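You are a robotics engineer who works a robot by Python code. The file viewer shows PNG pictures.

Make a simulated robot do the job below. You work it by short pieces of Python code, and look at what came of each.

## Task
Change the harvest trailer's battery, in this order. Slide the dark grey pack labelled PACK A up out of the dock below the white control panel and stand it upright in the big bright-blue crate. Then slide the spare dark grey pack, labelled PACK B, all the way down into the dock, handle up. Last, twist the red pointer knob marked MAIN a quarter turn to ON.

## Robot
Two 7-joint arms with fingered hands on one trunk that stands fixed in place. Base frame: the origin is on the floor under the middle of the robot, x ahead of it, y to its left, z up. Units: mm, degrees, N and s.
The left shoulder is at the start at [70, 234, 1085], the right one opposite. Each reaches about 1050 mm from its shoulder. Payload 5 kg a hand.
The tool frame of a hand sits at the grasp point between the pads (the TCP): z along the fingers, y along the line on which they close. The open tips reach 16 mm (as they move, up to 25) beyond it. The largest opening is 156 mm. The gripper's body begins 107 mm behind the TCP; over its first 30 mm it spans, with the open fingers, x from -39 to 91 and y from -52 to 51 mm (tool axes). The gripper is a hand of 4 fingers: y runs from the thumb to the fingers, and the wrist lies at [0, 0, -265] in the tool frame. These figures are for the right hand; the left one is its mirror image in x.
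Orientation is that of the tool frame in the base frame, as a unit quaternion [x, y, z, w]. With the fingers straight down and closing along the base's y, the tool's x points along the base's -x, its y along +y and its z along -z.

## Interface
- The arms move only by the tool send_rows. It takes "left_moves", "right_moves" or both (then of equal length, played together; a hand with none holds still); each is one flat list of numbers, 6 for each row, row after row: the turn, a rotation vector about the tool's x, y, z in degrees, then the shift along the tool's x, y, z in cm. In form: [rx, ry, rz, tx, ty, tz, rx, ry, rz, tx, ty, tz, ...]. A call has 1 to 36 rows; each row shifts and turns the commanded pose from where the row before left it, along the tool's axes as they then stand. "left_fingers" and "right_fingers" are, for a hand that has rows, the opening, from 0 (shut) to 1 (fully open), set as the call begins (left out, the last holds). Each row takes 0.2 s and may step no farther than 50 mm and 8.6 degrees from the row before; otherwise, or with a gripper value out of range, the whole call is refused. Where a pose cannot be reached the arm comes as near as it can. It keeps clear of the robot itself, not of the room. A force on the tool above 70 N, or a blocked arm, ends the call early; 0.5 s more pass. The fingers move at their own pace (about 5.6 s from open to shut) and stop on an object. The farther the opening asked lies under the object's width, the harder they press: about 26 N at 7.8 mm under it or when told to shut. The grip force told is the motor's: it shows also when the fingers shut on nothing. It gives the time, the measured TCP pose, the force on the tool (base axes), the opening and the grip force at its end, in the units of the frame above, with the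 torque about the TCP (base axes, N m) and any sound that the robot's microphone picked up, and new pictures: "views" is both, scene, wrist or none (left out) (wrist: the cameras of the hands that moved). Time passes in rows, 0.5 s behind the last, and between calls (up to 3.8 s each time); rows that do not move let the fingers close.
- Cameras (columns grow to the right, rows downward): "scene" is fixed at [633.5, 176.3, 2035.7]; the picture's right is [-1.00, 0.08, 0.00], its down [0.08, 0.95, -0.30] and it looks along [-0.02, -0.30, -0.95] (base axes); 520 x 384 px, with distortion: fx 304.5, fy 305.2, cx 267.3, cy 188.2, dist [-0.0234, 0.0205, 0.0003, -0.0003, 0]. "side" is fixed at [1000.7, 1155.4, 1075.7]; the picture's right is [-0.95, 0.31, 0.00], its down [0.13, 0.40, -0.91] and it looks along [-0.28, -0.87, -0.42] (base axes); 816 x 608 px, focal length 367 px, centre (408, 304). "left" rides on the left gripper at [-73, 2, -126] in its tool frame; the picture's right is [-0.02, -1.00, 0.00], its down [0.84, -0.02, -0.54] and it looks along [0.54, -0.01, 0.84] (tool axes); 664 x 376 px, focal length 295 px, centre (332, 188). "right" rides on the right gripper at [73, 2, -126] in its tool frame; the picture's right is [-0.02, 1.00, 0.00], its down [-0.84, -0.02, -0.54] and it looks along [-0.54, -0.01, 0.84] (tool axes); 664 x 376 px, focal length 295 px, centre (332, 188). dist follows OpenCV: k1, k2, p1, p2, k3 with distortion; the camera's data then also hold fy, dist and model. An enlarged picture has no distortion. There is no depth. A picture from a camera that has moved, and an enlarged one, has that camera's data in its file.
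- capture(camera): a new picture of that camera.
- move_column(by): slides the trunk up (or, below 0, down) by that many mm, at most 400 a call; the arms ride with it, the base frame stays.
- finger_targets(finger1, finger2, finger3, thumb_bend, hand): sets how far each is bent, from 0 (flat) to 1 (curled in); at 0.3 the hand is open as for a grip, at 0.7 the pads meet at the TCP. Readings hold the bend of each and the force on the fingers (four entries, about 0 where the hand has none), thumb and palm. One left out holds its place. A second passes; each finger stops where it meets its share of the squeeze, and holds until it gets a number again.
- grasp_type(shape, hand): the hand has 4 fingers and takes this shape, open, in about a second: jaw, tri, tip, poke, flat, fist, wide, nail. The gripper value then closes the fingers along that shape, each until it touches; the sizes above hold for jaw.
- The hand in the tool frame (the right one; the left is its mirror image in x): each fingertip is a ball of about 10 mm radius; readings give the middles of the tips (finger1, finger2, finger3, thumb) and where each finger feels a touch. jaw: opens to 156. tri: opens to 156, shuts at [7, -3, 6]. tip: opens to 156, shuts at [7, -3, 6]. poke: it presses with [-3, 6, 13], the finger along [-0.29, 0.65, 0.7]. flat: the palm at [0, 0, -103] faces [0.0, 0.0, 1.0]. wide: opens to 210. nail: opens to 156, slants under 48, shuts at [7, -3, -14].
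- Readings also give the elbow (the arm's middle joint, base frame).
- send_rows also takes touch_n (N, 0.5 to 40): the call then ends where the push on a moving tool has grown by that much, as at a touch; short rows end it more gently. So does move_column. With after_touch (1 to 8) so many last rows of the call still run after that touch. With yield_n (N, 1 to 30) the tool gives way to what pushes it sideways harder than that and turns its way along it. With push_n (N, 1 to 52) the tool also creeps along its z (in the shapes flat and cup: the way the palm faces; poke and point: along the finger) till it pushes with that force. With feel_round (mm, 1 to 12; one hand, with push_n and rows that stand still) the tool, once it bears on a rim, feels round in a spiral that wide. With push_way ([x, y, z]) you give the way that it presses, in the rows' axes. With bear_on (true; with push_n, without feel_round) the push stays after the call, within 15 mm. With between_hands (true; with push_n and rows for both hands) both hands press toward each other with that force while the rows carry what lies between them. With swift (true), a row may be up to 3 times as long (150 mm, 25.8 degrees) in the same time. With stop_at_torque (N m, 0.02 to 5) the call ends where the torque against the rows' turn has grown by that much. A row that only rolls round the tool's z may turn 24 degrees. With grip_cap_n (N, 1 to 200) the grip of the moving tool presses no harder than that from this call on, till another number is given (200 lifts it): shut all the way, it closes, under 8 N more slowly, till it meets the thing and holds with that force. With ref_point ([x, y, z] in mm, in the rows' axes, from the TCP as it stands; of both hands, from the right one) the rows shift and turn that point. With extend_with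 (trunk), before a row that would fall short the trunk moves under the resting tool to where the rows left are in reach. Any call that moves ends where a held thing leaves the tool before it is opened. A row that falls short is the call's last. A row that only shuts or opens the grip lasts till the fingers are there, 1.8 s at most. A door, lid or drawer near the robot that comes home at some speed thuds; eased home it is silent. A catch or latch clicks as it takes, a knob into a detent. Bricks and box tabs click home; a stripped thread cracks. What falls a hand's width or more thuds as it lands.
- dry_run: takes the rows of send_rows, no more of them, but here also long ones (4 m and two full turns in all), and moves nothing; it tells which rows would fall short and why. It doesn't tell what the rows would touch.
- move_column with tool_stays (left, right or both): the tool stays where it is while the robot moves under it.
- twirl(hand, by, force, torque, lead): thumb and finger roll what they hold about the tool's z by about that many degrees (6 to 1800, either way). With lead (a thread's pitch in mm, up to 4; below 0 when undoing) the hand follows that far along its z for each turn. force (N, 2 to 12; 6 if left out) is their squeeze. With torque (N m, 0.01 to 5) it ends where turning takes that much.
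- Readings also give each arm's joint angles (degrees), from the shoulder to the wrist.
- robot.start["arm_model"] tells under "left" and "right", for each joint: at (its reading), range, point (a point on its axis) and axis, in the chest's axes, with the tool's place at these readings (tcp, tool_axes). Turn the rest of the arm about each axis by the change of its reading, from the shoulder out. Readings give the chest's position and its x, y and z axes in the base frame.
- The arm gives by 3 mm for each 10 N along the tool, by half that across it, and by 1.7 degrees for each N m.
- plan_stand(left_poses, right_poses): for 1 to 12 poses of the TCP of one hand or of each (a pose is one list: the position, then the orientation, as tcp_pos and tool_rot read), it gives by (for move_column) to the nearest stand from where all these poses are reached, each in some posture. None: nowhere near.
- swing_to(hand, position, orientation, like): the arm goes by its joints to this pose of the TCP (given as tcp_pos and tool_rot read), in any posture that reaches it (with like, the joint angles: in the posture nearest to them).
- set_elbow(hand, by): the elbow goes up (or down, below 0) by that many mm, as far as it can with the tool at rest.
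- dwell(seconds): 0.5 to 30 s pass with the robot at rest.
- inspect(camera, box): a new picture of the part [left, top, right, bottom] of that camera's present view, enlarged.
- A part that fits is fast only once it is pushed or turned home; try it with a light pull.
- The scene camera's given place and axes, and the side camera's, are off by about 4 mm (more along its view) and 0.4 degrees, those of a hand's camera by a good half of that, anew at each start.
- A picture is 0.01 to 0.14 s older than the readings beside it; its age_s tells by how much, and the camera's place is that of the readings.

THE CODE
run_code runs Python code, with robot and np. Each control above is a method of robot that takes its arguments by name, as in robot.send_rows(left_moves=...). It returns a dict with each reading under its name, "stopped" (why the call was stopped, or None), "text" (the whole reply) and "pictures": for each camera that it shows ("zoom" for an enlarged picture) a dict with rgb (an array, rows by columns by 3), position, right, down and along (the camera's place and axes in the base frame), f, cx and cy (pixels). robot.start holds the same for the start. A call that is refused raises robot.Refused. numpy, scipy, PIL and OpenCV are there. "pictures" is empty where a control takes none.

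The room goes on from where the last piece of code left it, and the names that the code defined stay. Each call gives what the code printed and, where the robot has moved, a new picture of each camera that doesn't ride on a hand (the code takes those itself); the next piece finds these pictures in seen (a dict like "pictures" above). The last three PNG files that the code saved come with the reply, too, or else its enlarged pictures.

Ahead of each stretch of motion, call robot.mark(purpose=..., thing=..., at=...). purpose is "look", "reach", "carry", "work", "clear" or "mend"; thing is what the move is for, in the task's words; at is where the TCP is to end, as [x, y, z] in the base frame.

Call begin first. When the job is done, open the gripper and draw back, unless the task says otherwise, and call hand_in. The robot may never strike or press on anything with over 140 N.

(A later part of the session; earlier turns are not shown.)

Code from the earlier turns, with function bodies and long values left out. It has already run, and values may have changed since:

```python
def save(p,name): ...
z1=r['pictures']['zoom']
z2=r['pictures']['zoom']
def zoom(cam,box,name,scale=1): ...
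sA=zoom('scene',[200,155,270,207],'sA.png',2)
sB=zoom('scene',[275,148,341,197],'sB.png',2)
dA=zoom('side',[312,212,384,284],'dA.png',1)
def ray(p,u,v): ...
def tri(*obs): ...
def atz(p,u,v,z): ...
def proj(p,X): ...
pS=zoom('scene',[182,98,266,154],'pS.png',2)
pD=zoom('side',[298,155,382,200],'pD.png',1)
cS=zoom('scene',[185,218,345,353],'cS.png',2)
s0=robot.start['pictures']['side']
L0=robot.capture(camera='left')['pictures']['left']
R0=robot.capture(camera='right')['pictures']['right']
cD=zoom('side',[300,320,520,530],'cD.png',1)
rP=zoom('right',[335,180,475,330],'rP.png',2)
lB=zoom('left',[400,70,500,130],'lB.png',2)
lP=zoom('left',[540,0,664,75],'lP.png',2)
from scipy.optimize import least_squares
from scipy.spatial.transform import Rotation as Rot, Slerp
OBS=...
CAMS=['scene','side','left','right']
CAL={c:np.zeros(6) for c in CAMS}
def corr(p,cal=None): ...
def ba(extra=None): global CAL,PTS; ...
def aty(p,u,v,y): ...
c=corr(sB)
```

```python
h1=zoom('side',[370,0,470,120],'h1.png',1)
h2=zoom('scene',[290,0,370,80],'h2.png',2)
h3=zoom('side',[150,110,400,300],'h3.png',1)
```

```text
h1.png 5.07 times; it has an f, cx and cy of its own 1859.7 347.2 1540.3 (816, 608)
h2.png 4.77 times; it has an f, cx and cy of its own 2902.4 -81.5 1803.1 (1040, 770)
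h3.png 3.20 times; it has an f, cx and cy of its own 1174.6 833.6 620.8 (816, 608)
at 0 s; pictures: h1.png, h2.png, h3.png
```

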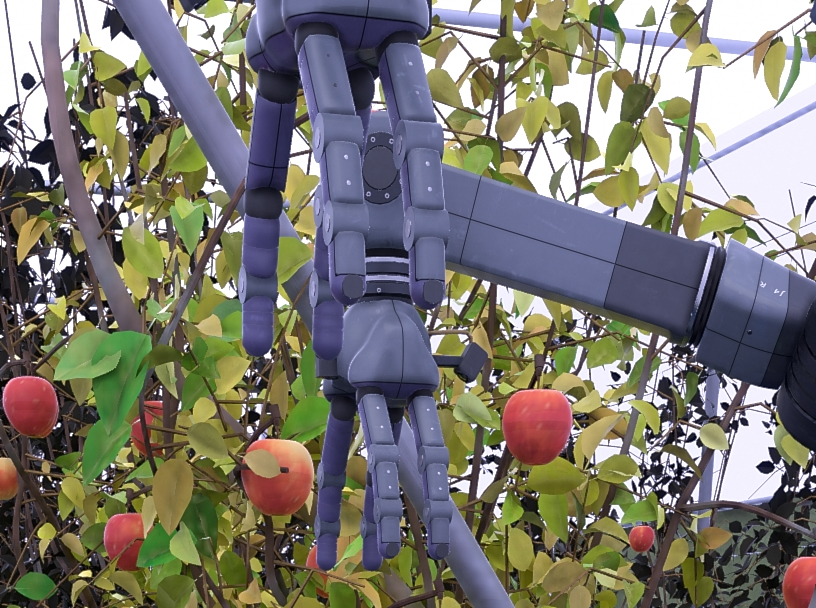

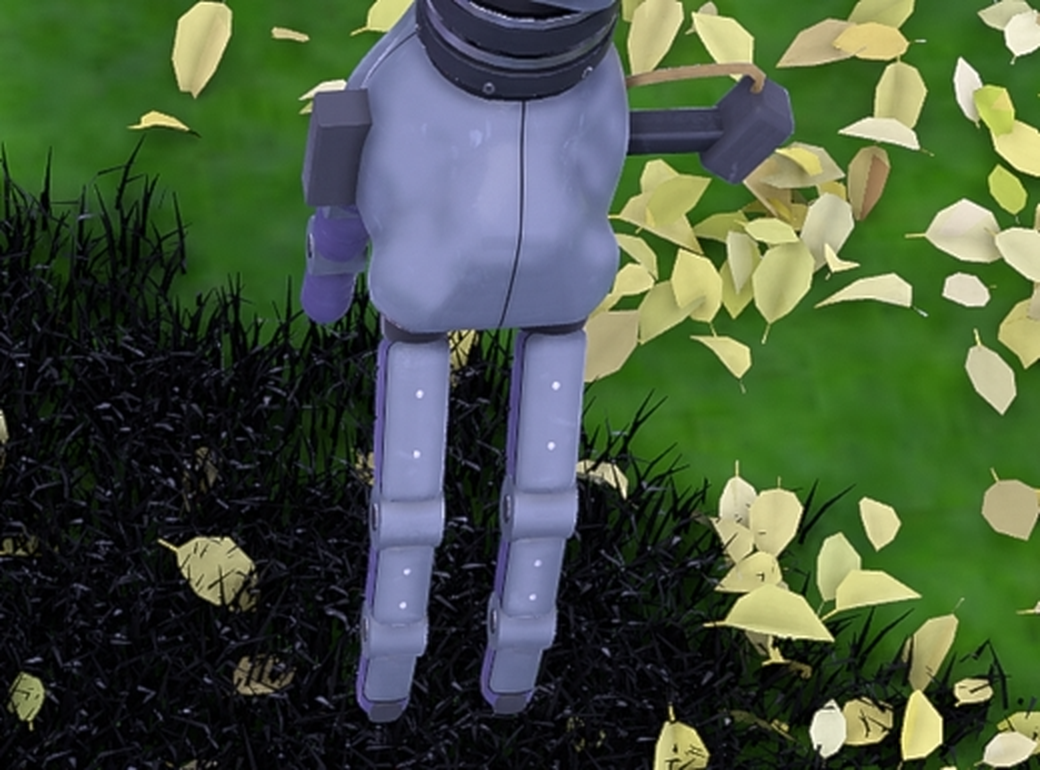

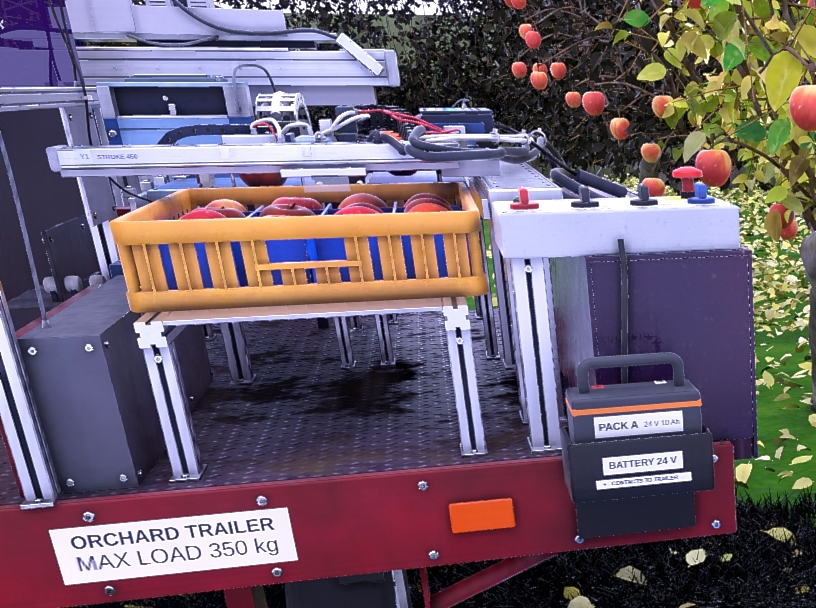

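```python
DOWN=Rot.from_quat([0,1,0,0])
def yawR(a): return Rot.from_euler('z',a,degrees=True)*DOWN
ST={'p':np.array(robot.start['right_tcp_pos']),'R':Rot.from_quat(robot.start['right_tool_rot'])}
def rows_from(poses,p=None,R=None):
    p=ST['p'] if p is None else p;R=ST['R'] if R is None else R;out=[]
    for q,S in poses:
        rv=(R.inv()*S).as_rotvec(degrees=True);t=R.inv().apply(np.array(q)-p)/10
        out+=list(rv)+list(t);p,R=np.array(q),S
    return [float(x) for x in out]
def ease(n,a=.25):
    t=np.linspace(0,1,2001);v=np.minimum(1,np.minimum(t,1-t)/a);v=np.sin(v*np.pi/2)**1.2+.03
    s=np.cumsum(v);s=(s-s[0])/(s[-1]-s[0]);return np.interp(np.arange(1,n+1)/n,t,s)
def bez(ctrl,R1,n,p0=None,R0=None,rspan=(0,1),a=.25):
    from math import comb
    p0=ST['p'] if p0 is None else p0;R0=ST['R'] if R0 is None else R0
    C=np.array([p0]+list(ctrl),float);k=len(C)-1;t=np.linspace(0,1,1000)
    P=sum(comb(k,i)*(t**i*(1-t)**(k-i))[:,None]*C[i] for i in range(k+1))
    L=np.r_[0,np.cumsum(np.linalg.norm(np.diff(P,axis=0),axis=1))];L/=L[-1]
    rv=(R0.inv()*R1).as_rotvec();out=[]
    for s in ease(n,a):
        u=np.clip((s-rspan[0])/(rspan[1]-rspan[0]),0,1)
        if rspan!=(0,1): u=u*u*(3-2*u)
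        out.append((np.array([np.interp(s,L,P[:,j]) for j in range(3)]),R0*Rot.from_rotvec(rv*u)))
    return out
def chk(rows):
    a=np.array(rows).reshape(-1,6);print('rows',len(a),'max turn',np.linalg.norm(a[:,:3],axis=1).max().round(1),'max step',(np.linalg.norm(a[:,3:],axis=1).max()*10).round(1))
def show(r):
    print('stopped',r['stopped'],'t',r['t'])
    for k in r:
        if k.startswith('right_') or k in('chest position',): print(' ',k,r[k])
def go(poses,**kw):
    rows=rows_from(poses);chk(rows)
    r=robot.send_rows(right_moves=rows,**kw)
    if r['stopped']: ST['p']=np.array(r['right_tcp_pos']);ST['R']=Rot.from_quat(r['right_tool_rot'])
    else: ST['p'],ST['R']=poses[-1]
    print('\n'.join(l for l in r['text'].split('\n') if not l.startswith('left_')));print('cmd',ST['p']);return r
AM=robot.start['arm_model']['right']
def fk(q,cz=1084.3):
    R=Rot.identity();t=np.zeros(3);pts=[]
    for i in range(7):
        p=np.array(AM['point'][i]);a=np.array(AM['axis'][i]);pts.append(R.apply(p)+t)
        Ri=Rot.from_rotvec(a/np.linalg.norm(a)*np.radians(q[i]-AM['at'][i]))
        t=R.apply(p-Ri.apply(p))+t;R=R*Ri
    o=np.array([0,0,cz])
    return R.apply(AM['tcp'])+t+o,R*Rot.from_matrix(np.array(AM['tool_axes']).T),np.array(pts)+o
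HA=np.array([787.3,-318.4,757.7]);HB=np.array([309.6,-555.1,139.])
path=bez([(560,-400,1190),(787,-285,1130),(787,-314,860)],DOWN,22)
rows=rows_from(path);chk(rows)
print(np.array([p for p,_ in path]))
print(robot.dry_run(right_moves=rows)['text'])
q=lambda R:[float(x) for x in R.as_quat()]
print(robot.plan_stand(right_poses=[[787,-318,754]+q(DOWN),[787,-318,860]+q(DOWN)])['text'])
print(robot.plan_stand(right_poses=[[668,120,150]+q(yawR(26))])['text'])
print(robot.plan_stand(right_poses=[[310,-555,135]+q(yawR(-55))])['text'])
print(robot.plan_stand(right_poses=[[887,-441,955]+q(yawR(90))])['text'])
```

```text
rows 22 max turn 0.0 max step 37.6
[[ 407.3 -588.7 1192.4]
 [ 416.2 -578.  1192.2]
 [ 431.3 -560.6 1191.5]
 [ 452.  -537.9 1189.9]
 [ 477.  -512.5 1187.1]
 [ 504.  -486.7 1182.9]
 [ 531.7 -462.  1177. ]
 [ 560.  -438.4 1169.3]
 [ 588.6 -416.  1159.4]
 [ 617.3 -395.  1147. ]
 [ 645.7 -375.6 1131.7]
 [ 673.3 -358.1 1113.1]
 [ 699.4 -342.8 1090.8]
 [ 723.2 -330.1 1064.6]
 [ 743.9 -320.4 1034.7]
 [ 760.6 -313.9 1001.6]
 [ 773.1 -310.4  966.4]
 [ 781.1 -309.6  931.6]
 [ 785.1 -310.6  901.3]
 [ 786.6 -312.2  878.4]
 [ 787.  -313.5  864.7]
 [ 787.  -314.   860. ]]
right hand would fall short: row 18, 20 (row 18: joint 1, 2 at its end (1 is at the shoulder); short by 12.0 mm and 0.0 degrees; another posture of the arm reaches the last pose; with extend_with the robot looks for a place from which the rows are in reach)
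right fingertips at the last pose, as now bent (base frame): [[764.0, -226.0, 854.0], [808.0, -226.0, 854.0], [808.0, -400.0, 854.0], [764.0, -400.0, 854.0]]
by: 0.0
by: -400.0
by: -200.0
by: None
at 0 s; pictures: scene, side
```

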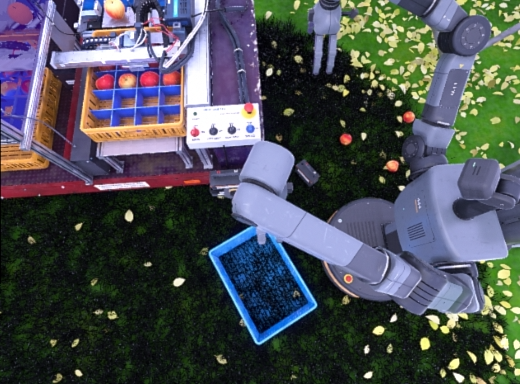

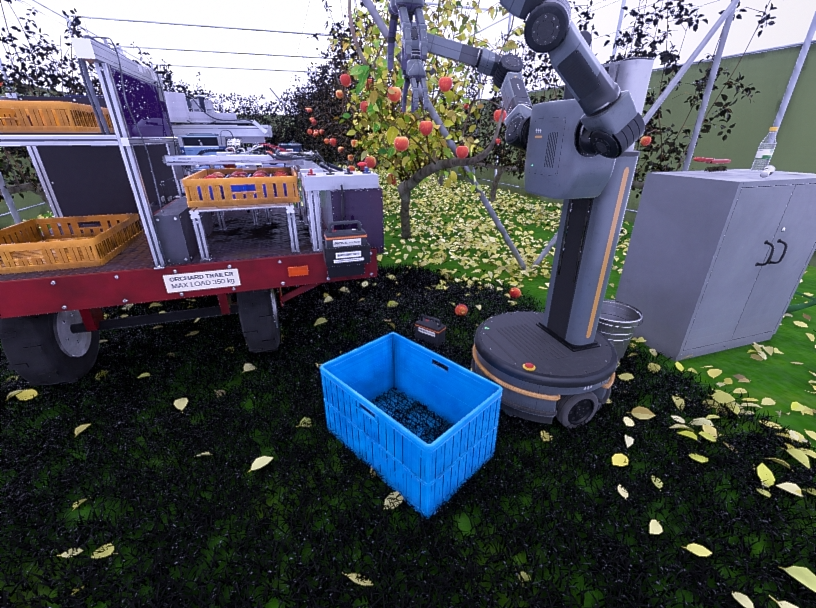

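```python
LO=np.array(AM['range'])[:,0];HI=np.array(AM['range'])[:,1]
_P=np.array(AM['point']);_A=np.array(AM['axis']);_A/=np.linalg.norm(_A,axis=1)[:,None];_at=np.array(AM['at']);_T=Rot.from_matrix(np.array(AM['tool_axes']).T).as_matrix();_tcp=np.array(AM['tcp'])
_K=[np.array([[0,-a[2],a[1]],[a[2],0,-a[0]],[-a[1],a[0],0]]) for a in _A];_K2=[k@k for k in _K]
def fkm(qq,cz=1084.3):
    R=np.eye(3);t=np.array([0,0,cz]);pts=[];ax=[]
    for i in range(7):
        pts.append(R@_P[i]+t);ax.append(R@_A[i]);th=np.radians(qq[i]-_at[i])
        Ri=np.eye(3)+np.sin(th)*_K[i]+(1-np.cos(th))*_K2[i]
        t=R@(_P[i]-Ri@_P[i])+t;R=R@Ri
    return R@_tcp+t,R@_T,np.array(pts),np.array(ax)
def ik(p,R,q0,cz=1084.3,it=60,qref=None):
    qq=np.array(q0,float);Rm=R.as_matrix()
    for _ in range(it):
        x,M,pts,ax=fkm(qq,cz)
        e=np.r_[(np.array(p)-x)/300,Rot.from_matrix(Rm@M.T).as_rotvec()]
        if np.linalg.norm(e)<2e-4 and qref is None: break
        J=np.r_[np.cross(ax,x-pts).T/300,ax.T]
        Jp=J.T@np.linalg.inv(J@J.T+1e-3*np.eye(6));d=np.degrees(Jp@e)
        if qref is not None and _<it-15: d+=.3*(np.eye(7)-Jp@J)@(np.array(qref)-qq)
        d*=min(1,15/np.abs(d).max()) if np.abs(d).max()>0 else 1
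        qq=np.clip(qq+d,LO,HI)
    return qq,np.linalg.norm(e)*300
rng=np.random.default_rng(0)
def sols(p,R,cz=1084.3,n=60):
    out=[]
    for _ in range(n):
        qq,e=ik(p,R,rng.uniform(LO,HI),cz)
        if e<1: out.append(qq)
    return sorted(out,key=lambda a:a[2])
for s in sols([787,-318,754],DOWN): print(s,fkm(s)[2][3])
print(fkm(_at)[2])
print('tree',atz(s0,405,237,0),'pole',atz(s0,525,268,0))
```

```text
[ 106.2   27.2 -147.    46.1  -42.4   69.    92. ] [ 385.7 -377.9 1147.5]
[ 111.9   22.4 -145.8   61.5  134.6  -63.9  -72.2] [ 387.9 -350.4 1183.3]
[ 102.2   30.3 -135.    44.8  -53.6   72.3   94.4] [ 382.8 -390.6 1128.5]
[ 101.3   33.5 -120.    64.3  109.5  -73.4  -64.6] [ 375.9 -403.5 1129. ]
[ 81.   35.  -80.5  43.  -98.1  87.5  97.6] [ 373.3 -408.5 1041.7]
[  67.5   30.4  -45.5   44.9 -126.8   97.2   94.3] [ 369.6 -391.2  985.1]
[  57.2   21.7  -33.4   60.9   40.9 -105.8  -73.9] [ 365.  -346.6  927.3]
[  56.4   19.6  -29.8   60.2   36.9 -106.8  -75.5] [ 365.9 -336.   921.8]
[  61.9   25.8  -28.5   46.8 -142.1  101.8   90.9] [ 368.8 -372.1  957.8]
[  54.6    7.3   -9.7   55.9   12.8 -109.4  -85.9] [ 373.4 -272.2  908.4]
[  56.7   17.2   -7.    50.3 -164.   106.8   84.1] [ 369.4 -333.6  926.8]
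[  56.7   17.2   -7.    50.3 -164.   106.8   84.1] [ 369.4 -333.6  926.8]
[  55.1    3.1   -2.7   54.2    4.2 -109.2  -89.6] [ 376.6 -250.5  910.6]
[ 55.    2.2  20.   56.5 164.  109.4  71.1] [ 375.  -257.9  908.5]
[ 56.8  -5.1  31.8  59.1 149.6 108.   64.8] [ 379.4 -219.6  915.2]
[ 59.6 -10.8  41.8  61.1 137.9 105.5  60. ] [ 383.8 -188.8  929.2]
[ 61.4 -13.3  46.6  61.8 132.7 104.   58. ] [ 385.9 -175.8  938.1]
[ 61.5 -13.4  46.8  61.8 132.4 103.9  57.9] [ 386.  -175.2  938.6]
[ 63.5 -15.7  51.6  62.5 127.4 102.2  56.1] [ 388.2 -163.2  948.9]
[ 65.1 -17.1  55.   62.9 124.  100.9  55. ] [ 389.7 -155.7  956.8]
[ 67.9 -19.3  60.9  63.5 118.4  98.6  53.3] [ 392.2 -144.5  971.2]
[  79.7  -21.4   77.    43.2  -76.8  -89.3 -110.8] [ 404.7 -134.7 1031.5]
[  99.5  -18.   127.9   44.5 -122.4  -73.5 -108.6] [ 410.8 -149.4 1121.4]
[[  69.9 -156.7 1084.4]
 [  69.9 -233.3 1084.4]
 [  43.2 -306.2 1155.8]
 [  12.6 -483.6 1326.6]
 [ 119.8 -552.2 1382.8]
 [ 402.9 -590.5 1457.4]
 [ 402.9 -590.5 1402.4]]
tree [ -275.7 -2901.6     0. ] pole [ -965.3 -1503.7     0. ]
at 0 s; pictures: none, as the robot has not moved
```

```python
for tgt in ([760,-300,1020],[680,-320,1060]):
  for ref in ([110,34,-110,50,-75,85,97],[100,34,-85,50,-90,95,97]):
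    qq,e=ik(tgt,DOWN,ref,qref=ref);print(tgt,qq,e)
    for s in np.linspace(0,1,9):
        x,M,pts,_=fkm(_at+(qq-_at)*s);print('  ',x,'z',np.round(M[:,2],2),'elb',pts[3],'wr',pts[5])
for ctrl in ([(420,-500,1050),(600,-250,950),(787,-300,950),(787,-318,754)],[(450,-350,1100),(600,-250,950),(787,-300,950),(787,-318,754)]):
    path=bez(ctrl,DOWN,26)
    r=robot.dry_run(right_moves=rows_from(path));print(r['text'],r.keys())
```

```text
[760, -300, 1020] [ 114.3   33.7 -110.1   44.8  -71.5   99.9   99.2] 3.1483478000514787e-13
   [ 403.  -590.6 1192.8] z [ 0. -0. -1.] elb [  12.6 -483.6 1326.6] wr [ 402.9 -590.5 1457.4]
   [ 390.5 -651.9 1121.6] z [ 0.1  0.2 -1. ] elb [  -2.  -535.5 1252. ] wr [ 366.5 -704.6 1379.8]
   [ 413.2 -667.7 1034.4] z [ 0.1  0.4 -0.9] elb [  15.9 -569.8 1176.2] wr [ 378.8 -766.3 1277.5]
   [ 467.1 -639.7  957. ] z [ 0.1  0.5 -0.9] elb [  63.2 -585.  1113.2] wr [ 437.9 -772.2 1184.2]
   [ 537.9 -578.   907. ] z [ 0.   0.6 -0.8] elb [ 131.  -580.8 1074.5] wr [ 526.4 -727.4 1125.1]
   [ 609.6 -498.3  890.4] z [-0.   0.6 -0.8] elb [ 207.  -558.1 1066.4] wr [ 620.4 -643.4 1111.5]
   [ 672.  -417.7  905.3] z [-0.1  0.4 -0.9] elb [ 277.4 -518.8 1089.2] wr [ 698.3 -534.9 1141.1]
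   [ 722.  -349.5  948.3] z [-0.1  0.2 -1. ] elb [ 330.1 -465.9 1137.4] wr [ 746.4 -416.6 1203.1]
   [ 760. -300. 1020.] z [-0.  0. -1.] elb [ 356.7 -402.5 1201.4] wr [ 759.9 -300.  1284.6]
[760, -300, 1020] [104.4  34.6 -86.5  44.3 -90.  106.7 100.1] 3.670153944595016e-13
   [ 403.  -590.6 1192.8] z [ 0. -0. -1.] elb [  12.6 -483.6 1326.6] wr [ 402.9 -590.5 1457.4]
   [ 392.1 -651.3 1131.1] z [ 0.1  0.2 -1. ] elb [   1.3 -534.3 1255.5] wr [ 371.4 -692.8 1391.6]
   [ 411.7 -673.8 1053.1] z [ 0.1  0.3 -0.9] elb [  18.9 -568.5 1182.6] wr [ 381.9 -752.7 1303.9]
   [ 460.3 -657.4  980.5] z [ 0.1  0.4 -0.9] elb [  63.1 -584.4 1119.9] wr [ 433.7 -765.2 1220.6]
   [ 527.8 -608.2  929.7] z [ 0.1  0.5 -0.9] elb [ 127.1 -581.5 1077.3] wr [ 514.5 -731.6 1163.4]
   [ 600.6 -536.4  909.1] z [-0.   0.5 -0.9] elb [ 200.7 -560.3 1061.2] wr [ 605.1 -657.9 1144.1]
   [ 667.3 -454.5  919.3] z [-0.1  0.4 -0.9] elb [ 272.3 -522.2 1072.9] wr [ 685.3 -553.8 1163.9]
   [ 721.3 -373.3  957.3] z [-0.1  0.2 -1. ] elb [ 330.9 -469.7 1109.4] wr [ 739.7 -430.8 1214.9]
   [ 760. -300. 1020.] z [-0.  0. -1.] elb [ 367.7 -405.7 1163.2] wr [ 759.9 -300.  1284.6]
[680, -320, 1060] [ 122.3   46.9 -109.4   64.7  -72.4  103.6  106.2] 2.2984511173648774e-13
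   [ 403.  -590.6 1192.8] z [ 0. -0. -1.] elb [  12.6 -483.6 1326.6] wr [ 402.9 -590.5 1457.4]
   [ 383.  -640.2 1129.1] z [ 0.1  0.2 -1. ] elb [  -9.7 -530.1 1258. ] wr [ 362.9 -687.7 1388.6]
   [ 397.8 -649.  1054.7] z [ 0.1  0.3 -0.9] elb [  -1.2 -563.3 1187.7] wr [ 368.5 -739.1 1301.8]
   [ 442.3 -620.6  992.1] z [ 0.1  0.5 -0.9] elb [  35.7 -581.8 1128.7] wr [ 416.8 -742.6 1225.5]
   [ 502.7 -564.2  955.2] z [ 0.   0.5 -0.8] elb [  93.3 -585.4 1091.9] wr [ 491.8 -702.2 1180.7]
   [ 563.8 -492.8  947.5] z [-0.   0.5 -0.9] elb [ 160.2 -574.5 1083.7] wr [ 571.3 -626.9 1175.5]
   [ 615.3 -420.6  965.5] z [-0.1  0.4 -0.9] elb [ 223.8 -550.3 1105. ] wr [ 635.5 -529.1 1205.9]
   [ 653.7 -360.3 1003.5] z [-0.1  0.2 -1. ] elb [ 272.6 -514.3 1151.7] wr [ 672.5 -422.6 1260. ]
   [ 680. -320. 1060.] z [-0.  0. -1.] elb [ 297.8 -468.7 1215.7] wr [ 679.9 -320.  1324.6]
[680, -320, 1060] [107.4  47.8 -84.2  64.2 -87.3 111.9 107.6] 3.4294218533136765e-13
   [ 403.  -590.6 1192.8] z [ 0. -0. -1.] elb [  12.6 -483.6 1326.6] wr [ 402.9 -590.5 1457.4]
   [ 385.7 -636.8 1137.3] z [ 0.1  0.1 -1. ] elb [  -4.3 -528.8 1262.6] wr [ 371.1 -674.5 1398.8]
   [ 396.9 -650.3 1071.8] z [ 0.1  0.3 -1. ] elb [   4.7 -561.6 1196.4] wr [ 376.1 -722.3 1325.6]
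   [ 434.2 -632.7 1013.7] z [ 0.1  0.4 -0.9] elb [  38.2 -580.7 1138.4] wr [ 416.6 -730.8 1258.8]
   [ 488.5 -589.2  975.3] z [ 0.   0.4 -0.9] elb [  90.8 -585.4 1097.2] wr [ 481.7 -701.1 1214.9]
   [ 548.5 -527.6  962.3] z [-0.   0.4 -0.9] elb [ 154.5 -575.9 1078.8] wr [ 555.5 -637.3 1203. ]
   [ 604.  -456.9  974.6] z [-0.1  0.3 -0.9] elb [ 219.7 -552.9 1085.7] wr [ 620.9 -546.5 1223. ]
   [ 648.7 -385.6 1008.5] z [-0.1  0.2 -1. ] elb [ 276.7 -517.6 1116.2] wr [ 664.7 -437.6 1267.5]
   [ 680. -320. 1060.] z [-0.  0. -1.] elb [ 317.4 -471.6 1165.5] wr [ 679.9 -320.  1324.6]
right hand would fall short: row 21, 22, 23, 24 (row 21: joint 1, 2 at its end (1 is at the shoulder); short by 6.0 mm and 0.0 degrees; another posture of the arm reaches the last pose; with extend_with the robot looks for a place from which the rows are in reach)
right fingertips at the last pose, as now bent (base frame): [[764.0, -230.0, 748.0], [808.0, -230.0, 748.0], [808.0, -404.0, 748.0], [764.0, -404.0, 748.0]] dict_keys(['stopped', 'text', 'right hand would fall short', 'right fingertips at the last pose, as now bent (base frame)', 'pictures'])
right hand would fall short: row 21, 22, 23, 24 (row 21: joint 1, 2 at its end (1 is at the shoulder); short by 5.0 mm and 0.0 degrees; another posture of the arm reaches the last pose; with extend_with the robot looks for a place from which the rows are in reach)
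right fingertips at the last pose, as now bent (base frame): [[764.0, -230.0, 748.0], [808.0, -230.0, 748.0], [808.0, -404.0, 748.0], [764.0, -404.0, 748.0]] dict_keys(['stopped', 'text', 'right hand would fall short', 'right fingertips at the last pose, as now bent (base frame)', 'pictures'])
at 0 s; pictures: scene, side
```

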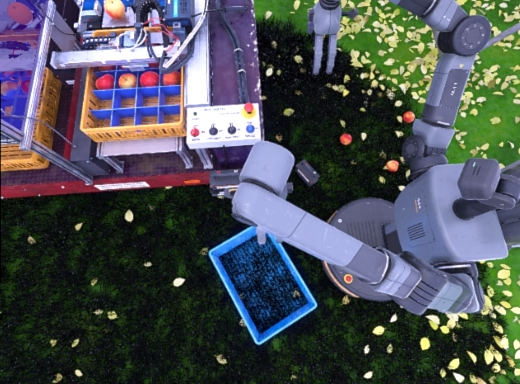

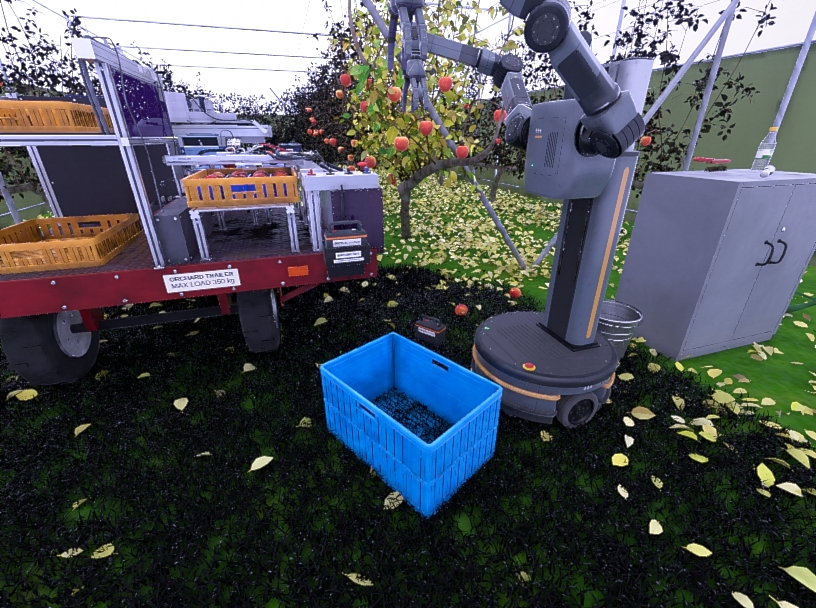

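```python
for tgt in ([520,-370,1080],[520,-340,1020]):
  for ref in ([110,65,-100,90,-75,105,115],[125,65,-115,90,-65,100,115],[85,65,-80,90,-85,110,115]):
    qq,e=ik(tgt,DOWN,ref,qref=ref);print(tgt,qq,round(e,1))
    for s in np.linspace(0,1,7)[1:]:
        x,M,pts,_=fkm(_at+(qq-_at)*s);print('  ',x,'z',np.round(M[:,2],2),'elb',pts[3],'wr',pts[5])
```

```text
[520, -370, 1080] [122.3  72.1 -94.4  93.8 -77.6 115.  114.2] 3.1
   [ 365.9 -623.6 1127.6] z [ 0.   0.2 -1. ] elb [ -23.8 -529.  1253. ] wr [ 354.4 -668.2 1388.1]
   [ 374.4 -609.7 1060.9] z [ 0.1  0.3 -0.9] elb [ -19.7 -561.7 1177.8] wr [ 361.7 -691.7 1312.2]
   [ 414.  -560.8 1019.7] z [ 0.   0.4 -0.9] elb [  19.4 -580.7 1120.7] wr [ 410.6 -662.  1264.2]
   [ 461.8 -493.3 1013.4] z [-0.   0.4 -0.9] elb [  79.7 -586.  1096. ] wr [ 470.9 -587.8 1260.4]
   [ 500.2 -424.4 1036.9] z [-0.1  0.2 -1. ] elb [ 142.5 -577.8 1109.3] wr [ 512.6 -484.2 1294.3]
   [ 521.8 -369.2 1080. ] z [ 0.  0. -1.] elb [ 189.2 -557.5 1156.8] wr [ 519.9 -370.  1344.6]
[520, -370, 1080] [ 136.1   71.2 -110.9   94.   -73.8  111.9  113.2] 0.0
   [ 360.9 -628.6 1121.4] z [ 0.1  0.2 -1. ] elb [ -30.  -530.2 1247.1] wr [ 344.9 -679.6 1380.6]
   [ 373.2 -610.7 1048. ] z [ 0.1  0.4 -0.9] elb [ -25.1 -563.2 1166.5] wr [ 354.4 -704.8 1294.6]
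   [ 419.4 -553.  1006.5] z [ 0.   0.4 -0.9] elb [  19.1 -581.7 1109.4] wr [ 412.2 -668.9 1244.2]
   [ 469.8 -478.4 1005.2] z [-0.   0.4 -0.9] elb [  83.4 -585.9 1092. ] wr [ 478.7 -585.9 1246.8]
   [ 504.8 -411.  1033.7] z [-0.1  0.2 -1. ] elb [ 143.4 -576.9 1118.2] wr [ 518.7 -477.7 1289.4]
   [ 520. -370. 1080.] z [ 0.  0. -1.] elb [ 176.8 -556.2 1178.7] wr [ 519.9 -370.  1344.6]
[520, -370, 1080] [109.8  71.7 -79.5  93.6 -81.  115.  114.8] 26.5
   [ 373.3 -619.1 1131.8] z [ 0.   0.1 -1. ] elb [ -17.4 -528.4 1257.2] wr [ 363.8 -657.9 1393.4]
   [ 382.5 -607.4 1070.6] z [ 0.   0.3 -1. ] elb [ -12.5 -561.  1186.3] wr [ 371.3 -678.2 1325.3]
   [ 419.5 -564.1 1030.8] z [ 0.   0.3 -0.9] elb [  23.7 -580.3 1129.7] wr [ 414.1 -651.6 1280.4]
   [ 466.7 -500.7 1021.6] z [-0.   0.3 -0.9] elb [  81.1 -585.8 1099.7] wr [ 468.5 -583.9 1272.7]
   [ 508.2 -429.8 1041. ] z [-0.   0.2 -1. ] elb [ 145.3 -577.7 1102.6] wr [ 509.3 -485.4 1299.7]
   [ 535.4 -362.9 1081.1] z [ 0.1  0.  -1. ] elb [ 200.6 -556.8 1137.8] wr [ 519.9 -370.  1345.2]
[520, -340, 1020] [117.2  73.6 -95.4 100.5 -78.3 108.9 118.5] 0.0
   [ 369.5 -620.3 1119.3] z [ 0.   0.2 -1. ] elb [ -22.  -528.2 1255.3] wr [ 361.4 -662.1 1380.5]
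   [ 379.1 -602.1 1045.9] z [ 0.   0.3 -1. ] elb [ -19.2 -560.6 1182. ] wr [ 371.6 -678.6 1299.1]
   [ 417.3 -547.7  997.2] z [-0.   0.4 -0.9] elb [  16.8 -580.  1124.3] wr [ 419.2 -641.8 1244.5]
   [ 462.5 -474.1  981.3] z [-0.1  0.3 -0.9] elb [  74.2 -586.1 1095.6] wr [ 475.7 -561.7 1230.7]
   [ 498.6 -399.5  992.4] z [-0.1  0.2 -1. ] elb [ 136.8 -579.4 1102. ] wr [ 513.8 -454.5 1250.8]
   [ 520. -340. 1020.] z [-0. -0. -1.] elb [ 187.6 -561.2 1141.5] wr [ 519.9 -340.  1284.6]
[520, -340, 1020] [ 132.3   72.6 -112.8  100.6  -74.7  105.3  117.6] 0.0
   [ 364.3 -626.  1113.2] z [ 0.1  0.2 -1. ] elb [ -28.9 -529.5 1249. ] wr [ 351.  -674.2 1373. ]
   [ 377.9 -603.4 1033. ] z [ 0.1  0.3 -0.9] elb [ -25.5 -562.3 1169.7] wr [ 363.  -692.6 1281.7]
   [ 423.4 -539.4  984.2] z [ 0.   0.4 -0.9] elb [  16.  -581.1 1111.5] wr [ 419.5 -649.2 1224.8]
   [ 471.6 -457.9  973.5] z [-0.   0.4 -0.9] elb [  78.2 -586.1 1090.2] wr [ 482.2 -559.7 1217.5]
   [ 504.4 -384.4  989.7] z [-0.1  0.2 -1. ] elb [ 139.  -578.5 1110.4] wr [ 519.1 -447.7 1246.2]
   [ 520. -340. 1020.] z [-0. -0. -1.] elb [ 177.4 -559.7 1165.1] wr [ 519.9 -340.  1284.6]
[520, -340, 1020] [ 95.8  72.6 -70.7 100.4 -83.4 114.1 119.4] 0.0
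   [ 378.6 -610.7 1125.2] z [ 0.   0.1 -1. ] elb [ -10.7 -527.5 1262. ] wr [ 377.9 -644.9 1387.6]
   [ 386.2 -594.4 1060.1] z [-0.   0.2 -1. ] elb [  -5.4 -559.8 1195.5] wr [ 390.  -655.3 1317.6]
   [ 416.6 -549.1 1013.6] z [-0.1  0.3 -1. ] elb [  26.7 -579.4 1138.9] wr [ 428.8 -622.6 1267.5]
   [ 456.4 -484.9  993. ] z [-0.1  0.2 -1. ] elb [  78.9 -585.7 1102.2] wr [ 475.9 -552.3 1248.1]
   [ 493.4 -412.1  997.1] z [-0.1  0.2 -1. ] elb [ 141.4 -578.9 1091.6] wr [ 511.  -454.  1257.8]
   [ 520. -340. 1020.] z [-0.  0. -1.] elb [ 202.6 -559.5 1108.9] wr [ 519.9 -340.  1284.6]
at 0 s; pictures: none, as the robot has not moved
```

```python
tgt=[520,-345,1030];ref=[115,72,-95,98,-78,110,117]
qq,e=ik(tgt,DOWN,ref,qref=ref);print(qq,e)
robot.mark(purpose='reach',thing='PACK A',at=[787,-318,755])
r=robot.swing_to(hand='right',position=tgt,orientation=q(DOWN),like=[float(a) for a in qq]);print(r['text'])
ST['p']=np.array(r['right_tcp_pos']);ST['R']=Rot.from_quat(r['right_tool_rot'])
path=bez([(640,-280,1030),(787,-290,1010),(787,-316,840)],DOWN,20)
print(np.array([p for p,_ in path]))
print(robot.dry_run(right_moves=rows_from(path))['text'])
```

```text
[116.7  73.4 -93.7  99.5 -78.4 110.3 117.9] 2.517113181816067e-14
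t: 5.4
left_tcp_pos: [622.5, -27.2, 1278.1]
left_tool_rot: [-0.001, 1.0, 0.0, -0.001]
left_contact_force: [-0.1, 0.1, 0.4]
left_ft_torque: [-0.02, 0.01, 0.0]
left_grip_width: 155.6
left_grip_force: 0.0
left_shape: jaw
left_bend: [0.3, 0.3, 0.3, 0.3]
left_finger forces: [0.0, 0.1, 0.0, 0.1, 0.1, 0.0]
left_fingertips: [[-21.8, 88.3, 5.8], [22.0, 87.8, 6.2], [22.3, -88.1, 5.4], [-21.8, -88.5, 6.2]]
left_joint angles: [139.3, -4.0, -134.1, 28.7, -28.5, 115.2, -63.2]
left_elbow: [312.9, 185.5, 1333.1]
right_tcp_pos: [520.0, -345.1, 1030.3]
right_tool_rot: [0.0, 1.0, 0.0, -0.001]
right_contact_force: [-1.2, 0.2, 0.1]
right_ft_torque: [0.02, -0.04, 0.0]
right_grip_width: 155.7
right_grip_force: 0.1
right_shape: jaw
right_bend: [0.3, 0.3, 0.3, 0.3]
right_finger forces: [0.0, 0.0, 0.1, 0.1, 0.0, 0.0]
right_fingertips: [[21.6, 86.3, 5.7], [-21.6, 86.5, 6.4], [-21.7, -87.4, 6.0], [21.7, -86.8, 6.2]]
right_joint angles: [112.0, 73.4, -88.3, 99.5, -79.5, 111.4, 118.3]
right_elbow: [189.8, -560.7, 1134.6]
trunk travel left (down, up): [-470.0, 470.0]
chest position: [-0.0, 0.3, 1084.2]
chest axes: [[1.0, 0.0, -0.0002], [0.0, 1.0, 0.0001], [0.0002, -0.0001, 1.0]]
[[ 522.9 -343.5 1030.3]
 [ 531.6 -339.1 1030.2]
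 [ 546.  -332.3 1029.9]
 [ 565.2 -324.4 1029.1]
 [ 587.2 -316.6 1027.4]
 [ 610.  -310.  1024.7]
 [ 632.9 -304.7 1020.7]
 [ 655.7 -300.6 1015.2]
 [ 678.2 -297.9 1007.8]
 [ 700.  -296.3  998. ]
 [ 720.4 -296.1  985.7]
 [ 738.8 -297.   970.6]
 [ 754.5 -298.9  952.8]
 [ 767.  -301.7  932.7]
 [ 776.3 -304.9  911. ]
 [ 782.4 -308.4  888.7]
 [ 785.5 -311.6  868.4]
 [ 786.7 -314.   852.7]
 [ 787.  -315.5  843.2]
 [ 787.  -316.   840. ]]
every row is in reach
right fingertips at the last pose, as now bent (base frame): [[765.0, -229.0, 834.0], [809.0, -229.0, 834.0], [809.0, -403.0, 834.0], [765.0, -403.0, 834.0]]
at 5 s; pictures: scene, side
```

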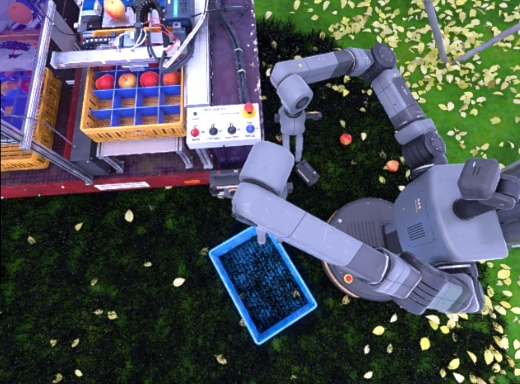

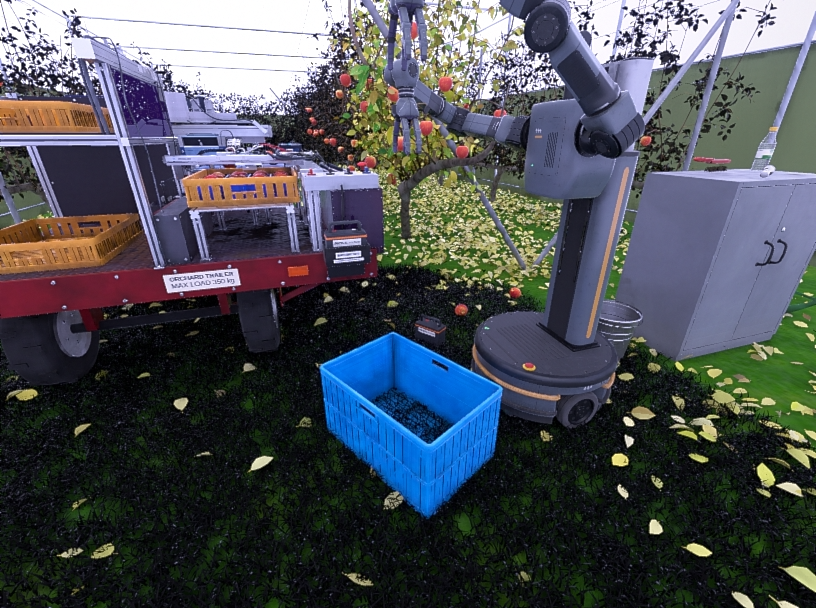

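```python
R1=robot.capture(camera='right')['pictures']['right'];R1['cam']='right'
print(proj(R1,HA))
u,v=proj(R1,HA)
rA1=zoom('right',[int(u-110),max(0,int(v-75)),int(u+110),int(v+55)],'rA1.png',2);rA1['cam']='right'
r=go(path,right_fingers=0.3,views='wrist')
R2=r['pictures']['right'];R2['cam']='right'
rA2=zoom('right',[132,0,532,226],'rA2.png',2);rA2['cam']='right'
d2=zoom('side',[290,100,420,280],'d2.png',1)
```

```text
[350.9 226.9]
rA1.png 2.89 times; it has an f, cx and cy of its own 1707.6 560.3 214.5 (1328, 752)
rows 20 max turn 0.0 max step 23.9
t: 9.7
right_tcp_pos: [787.9, -315.3, 839.6]
right_tool_rot: [0.0, 1.0, 0.0, 0.001]
right_contact_force: [-0.4, -0.6, 0.3]
right_ft_torque: [0.0, -0.03, -0.01]
right_grip_width: 46.9
right_grip_force: 0.2
right_shape: jaw
right_bend: [0.58, 0.58, 0.58, 0.58]
right_finger forces: [0.0, 0.1, 0.0, 0.0, 0.0, 0.0]
right_fingertips: [[21.6, 32.7, 6.0], [-21.7, 33.4, 6.0], [-22.3, -33.0, 6.2], [22.0, -32.4, 5.4]]
right_joint angles: [94.2, 35.6, -96.4, 44.1, -84.8, 89.6, 98.4]
right_elbow: [375.7, -415.3, 1102.2]
right joints allow a turn about the tool's z of: [70.0, -270.0]
trunk travel left (down, up): [-470.0, 470.0]
chest position: [0.1, 0.2, 1084.0]
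chest axes: [[1.0, 0.0, -0.0003], [0.0, 1.0, 0.0002], [0.0003, -0.0002, 1.0]]
cmd [ 787. -316.  840.]
rA2.png 1.66 times; it has an f, cx and cy of its own 980.0 664.5 624.7 (1328, 752)
d2.png 3.38 times; it has an f, cx and cy of its own 1239.8 587.0 689.1 (816, 608)
at 10 s; pictures: scene, side, rA1.png, rA2.png, d2.png
```

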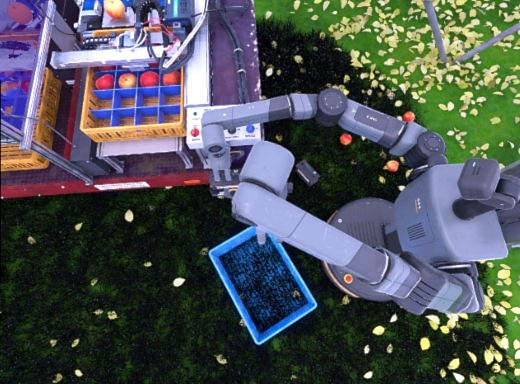

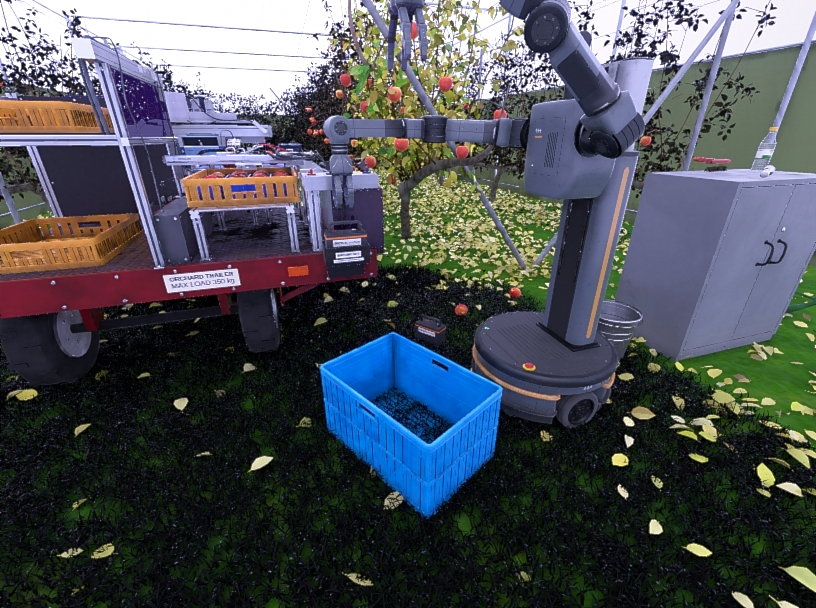

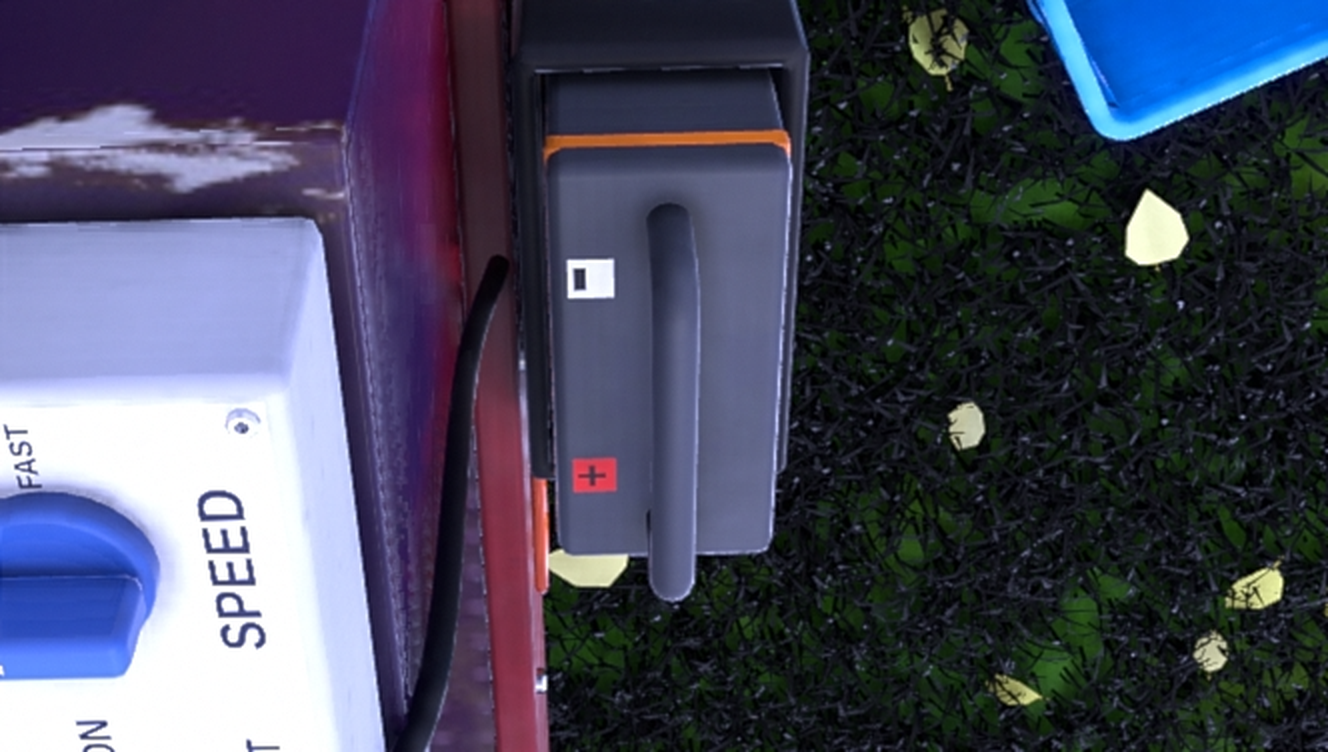

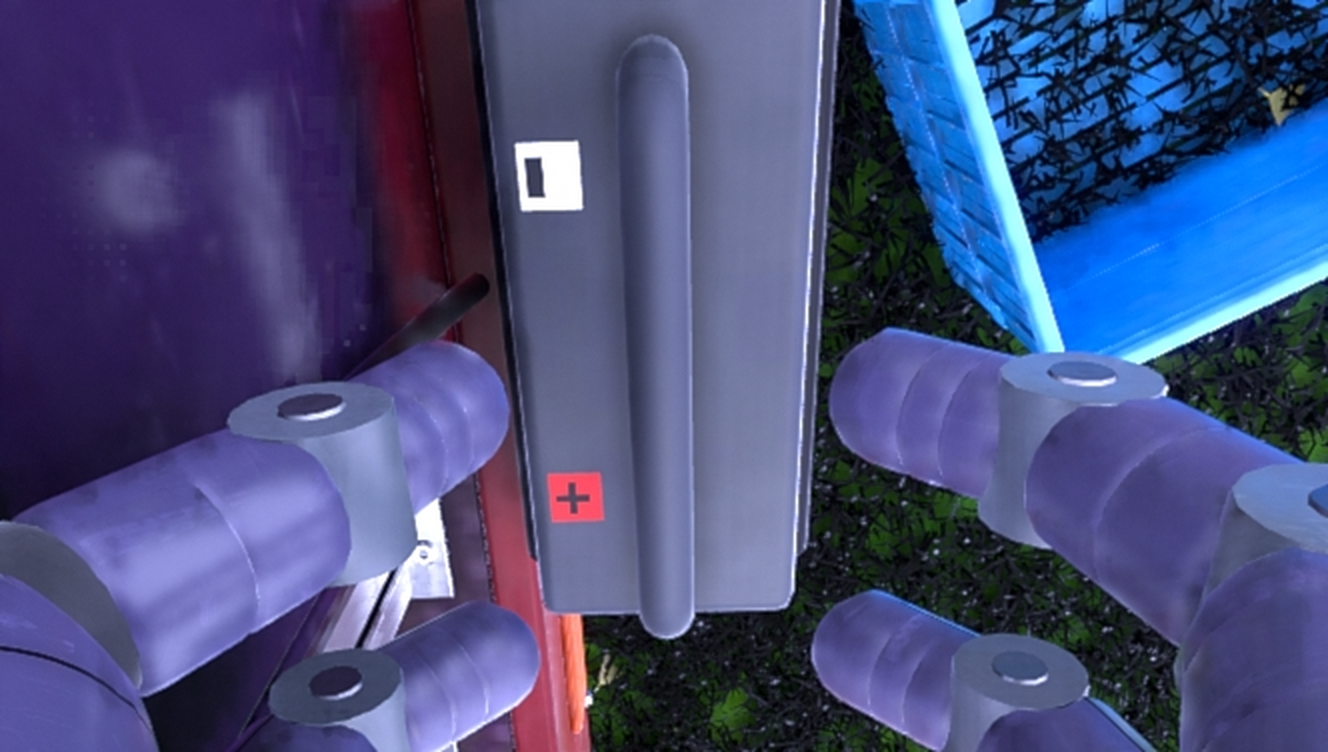

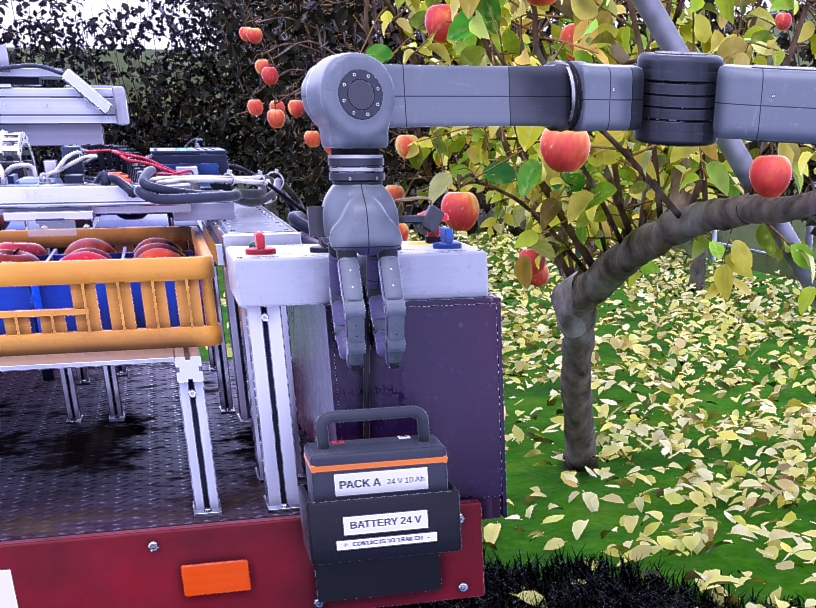

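```python
OBS['A+']+=[(rA1,594.5,475),(rA2,575.5,497)];OBS['A-']+=[(rA1,590,278.5),(rA2,548.5,176.5)]
OBS['scrR']+=[(rA1,242,426)];OBS['bolt']+=[(rA2,424,553)]
EX=lambda P:[(P['scrL'][2]-P['scrR'][2])/.7,(P['w1'][2]-P['w4'][2])/.7]
ba(EX)
c=corr(rA2)
print('bar',atz(c,656,200,757),atz(c,664,520,757),atz(c,622,200,757),atz(c,690,200,757))
c=corr(dA);print(aty(c,256,173,-318.4),aty(c,507,153,-318.4),aty(c,375,89,-318.4))
c=corr(rA1);print('dock inner',atz(c,535,70,669),atz(c,785,64,669),'outer',atz(c,510,55,669),atz(c,810,50,669))
print('pack',atz(c,549,160,718),atz(c,792,158,718),atz(c,560,553,720),atz(c,773,550,720))
# fingertips check
for t in r['right_fingertips']:
    X=np.array(r['right_tcp_pos'])+Rot.from_quat(r['right_tool_rot']).apply(t);print(proj(corr(rA2),X))
```

```text
A+ [ 830.3 -340.7  722.9] [0.5 0.6 0.3 0.2]
A- [ 750.2 -340.8  722.7] [0.9 0.5 0.3 0.3]
Apost [ 850.5 -315.1  723.2] [0. 0.]
Aor [ 869.2 -278.9  707.4] [0.  0.1]
Atl [ 845.2 -278.2  699.8] [0. 0.]
Abl [ 845.8 -277.9  673.2] [0. 0.]
Dtl [ 840.3 -267.2  651. ] [0. 0.]
bolt [ 896.  -410.8  630.5] [0.3 0.6 0.9]
B+ [ 317.2 -597.9  105.5] [0.4 0.8 0.8]
B- [ 272.  -530.   111.3] [0.4 0.3]
Bp1 [ 349.5 -599.4  105.1] [0.2 0.2 0. ]
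Bp2 [ 280.2 -501.8  104.6] [0.3 0.1 0.3]
Boc [ 300.  -463.4   90.8] [0.6 0.6 0.9]
Btl [ 377.6 -572.9   82.3] [0.3 0.  0.2]
Bbr [ 314.2 -482.7   56.8] [0.5 0.1 0.3]
Bbl [ 377.7 -573.5   56.1] [0.7 0.1 0.5]
Btr [ 314.1 -482.4   82.8] [0.4 0.2 0.3]
scrL [ 917.3 -401.4  930.5] [0.4 0.6 0.5]
scrR [ 632.7 -401.5  930.3] [0.7 0.6 0.5 0.2 0.5]
estop [ 663.7 -520.5  965.1] [0.6 3.5 2. ]
w4 [ 664.6 -442.1  954.3] [0.1 0.2 0.1]
w1 [ 890.5 -442.1  954.6] [0.1 0.3]
w2 [ 815.  -442.2  954.6] [0. 0.]
w3 [ 740.  -442.3  954.1] [0.1 0.1]
lamp [ 890.1 -526.7  932. ] [0.1 0.1]
s1 [ 844.9 -588.9  946.2] [0.  0.1]
s2 [ 912.3 -588.7  946.3] [0.2 0.4]
k1 [ 889.7 -439.   935.3] [0.3 0.4]
k2 [ 814.5 -438.6  935. ] [0.1 0.1]
k4 [ 664.3 -438.   934.9] [0.4 0.5]
{'scene': array([ 0.2, -0.4, -0.2,  0.1, -3. , -2.9]), 'side': array([-0.3,  0.1,  0.2, -2.1, -0.8, -2.9]), 'left': array([ 0.1, -0.1, -0.1, -0.9, -1.1,  0.7]), 'right': array([-0. ,  0.1,  0.1, -0.3, -1.2, -1.6])}
bar [ 749.8 -316.   757. ] [ 820.6 -316.3  757. ] [ 749.6 -322.7  757. ] [ 750.  -309.3  757. ]
[ 850.1 -318.4  722.4] [ 729.9 -318.4  722.7] [ 791.1 -318.4  757.9]
dock inner [ 705.6 -356.5  669. ] [ 705.8 -276.   669. ] outer [ 700.  -364.3  669. ] [ 701.  -268.3  669. ]
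pack [ 710. -352.  718.] [ 711.5 -279.3  718. ] [ 869.  -353.1  720. ] [ 869.9 -278.8  720. ]
[894.3 418. ]
[872.2 666.9]
[473.1 679.1]
[434.6 429.7]
at 10 s; pictures: none, as the robot has not moved
```

```python
HA=np.array([790.2,-316.0,758.5])
robot.mark(purpose='reach',thing='PACK A',at=[790,-316,753])
r=go(bez([(789.6,-316.5,753)],DOWN,8),right_fingers=0.22)
if not r['stopped']:
    r=go([(ST['p'],ST['R'])]*2,right_fingers=0.0)
    rA3=zoom('right',[132,0,532,226],'rA3.png',2);rA3['cam']='right'
    d3=zoom('side',[305,185,390,275],'d3.png',1);d3['cam']='side'
```

```text
rows 8 max turn 0.0 max step 13.5
t: 11.6
right_tcp_pos: [789.8, -317.6, 753.4]
right_tool_rot: [0.0, 1.0, 0.001, 0.0]
right_contact_force: [-0.1, -0.4, 0.3]
right_ft_torque: [0.0, 0.0, 0.03]
right_grip_width: 35.3
right_grip_force: 0.1
right_shape: jaw
right_bend: [0.61, 0.61, 0.62, 0.61]
right_finger forces: [0.0, 0.0, 0.0, 0.1, 0.1, 0.0]
right_fingertips: [[21.7, 25.8, 6.3], [-22.5, 27.2, 6.5], [-21.9, -26.2, 5.8], [22.0, -26.3, 6.4]]
right_joint angles: [87.4, 34.3, -96.7, 41.7, -85.2, 82.9, 97.3]
right_elbow: [380.5, -406.9, 1066.2]
right joints allow a turn about the tool's z of: [70.0, -270.0]
trunk travel left (down, up): [-470.0, 470.0]
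chest position: [-0.0, 0.2, 1084.0]
chest axes: [[1.0, 0.0, -0.0002], [0.0, 1.0, 0.0002], [0.0002, -0.0002, 1.0]]
cmd [ 789.6 -316.5  753. ]
rows 2 max turn 0.0 max step 0.0
t: 13.9
right_tcp_pos: [791.8, -318.6, 751.6]
right_tool_rot: [0.0, 1.0, 0.0, 0.001]
right_contact_force: [-0.5, -3.1, -0.2]
right_mean force: [-0.05, -0.73, 0.17]
right_ft_torque: [0.05, -0.03, 0.07]
right_grip_width: 0.0
right_grip_force: 26.0
right_shape: jaw
right_bend: [0.72, 0.71, 0.71, 0.71]
right_finger forces: [0.0, 0.1, 0.1, 0.1, 0.0, 0.1]
right_fingertips: [[22.1, 5.0, 3.5], [-22.2, 6.2, 4.9], [-21.9, -6.4, 5.1], [21.0, -5.9, 5.3]]
right_joint angles: [87.4, 34.3, -96.8, 41.6, -85.3, 82.8, 97.2]
right_elbow: [379.2, -406.6, 1064.6]
right joints allow a turn about the tool's z of: [70.0, -270.0]
trunk travel left (down, up): [-470.0, 470.0]
chest position: [0.3, -0.3, 1084.0]
chest axes: [[1.0, -0.0003, -0.0005], [0.0003, 1.0, 0.0007], [0.0005, -0.0007, 1.0]]
cmd [ 789.6 -316.5  753. ]
rA3.png 1.66 times; it has an f, cx and cy of its own 980.0 664.5 624.7 (1328, 752)
d3.png 6.75 times; it has an f, cx and cy of its own 2479.6 816.7 803.9 (816, 608)
at 14 s; pictures: scene, side, rA3.png, d3.png
```

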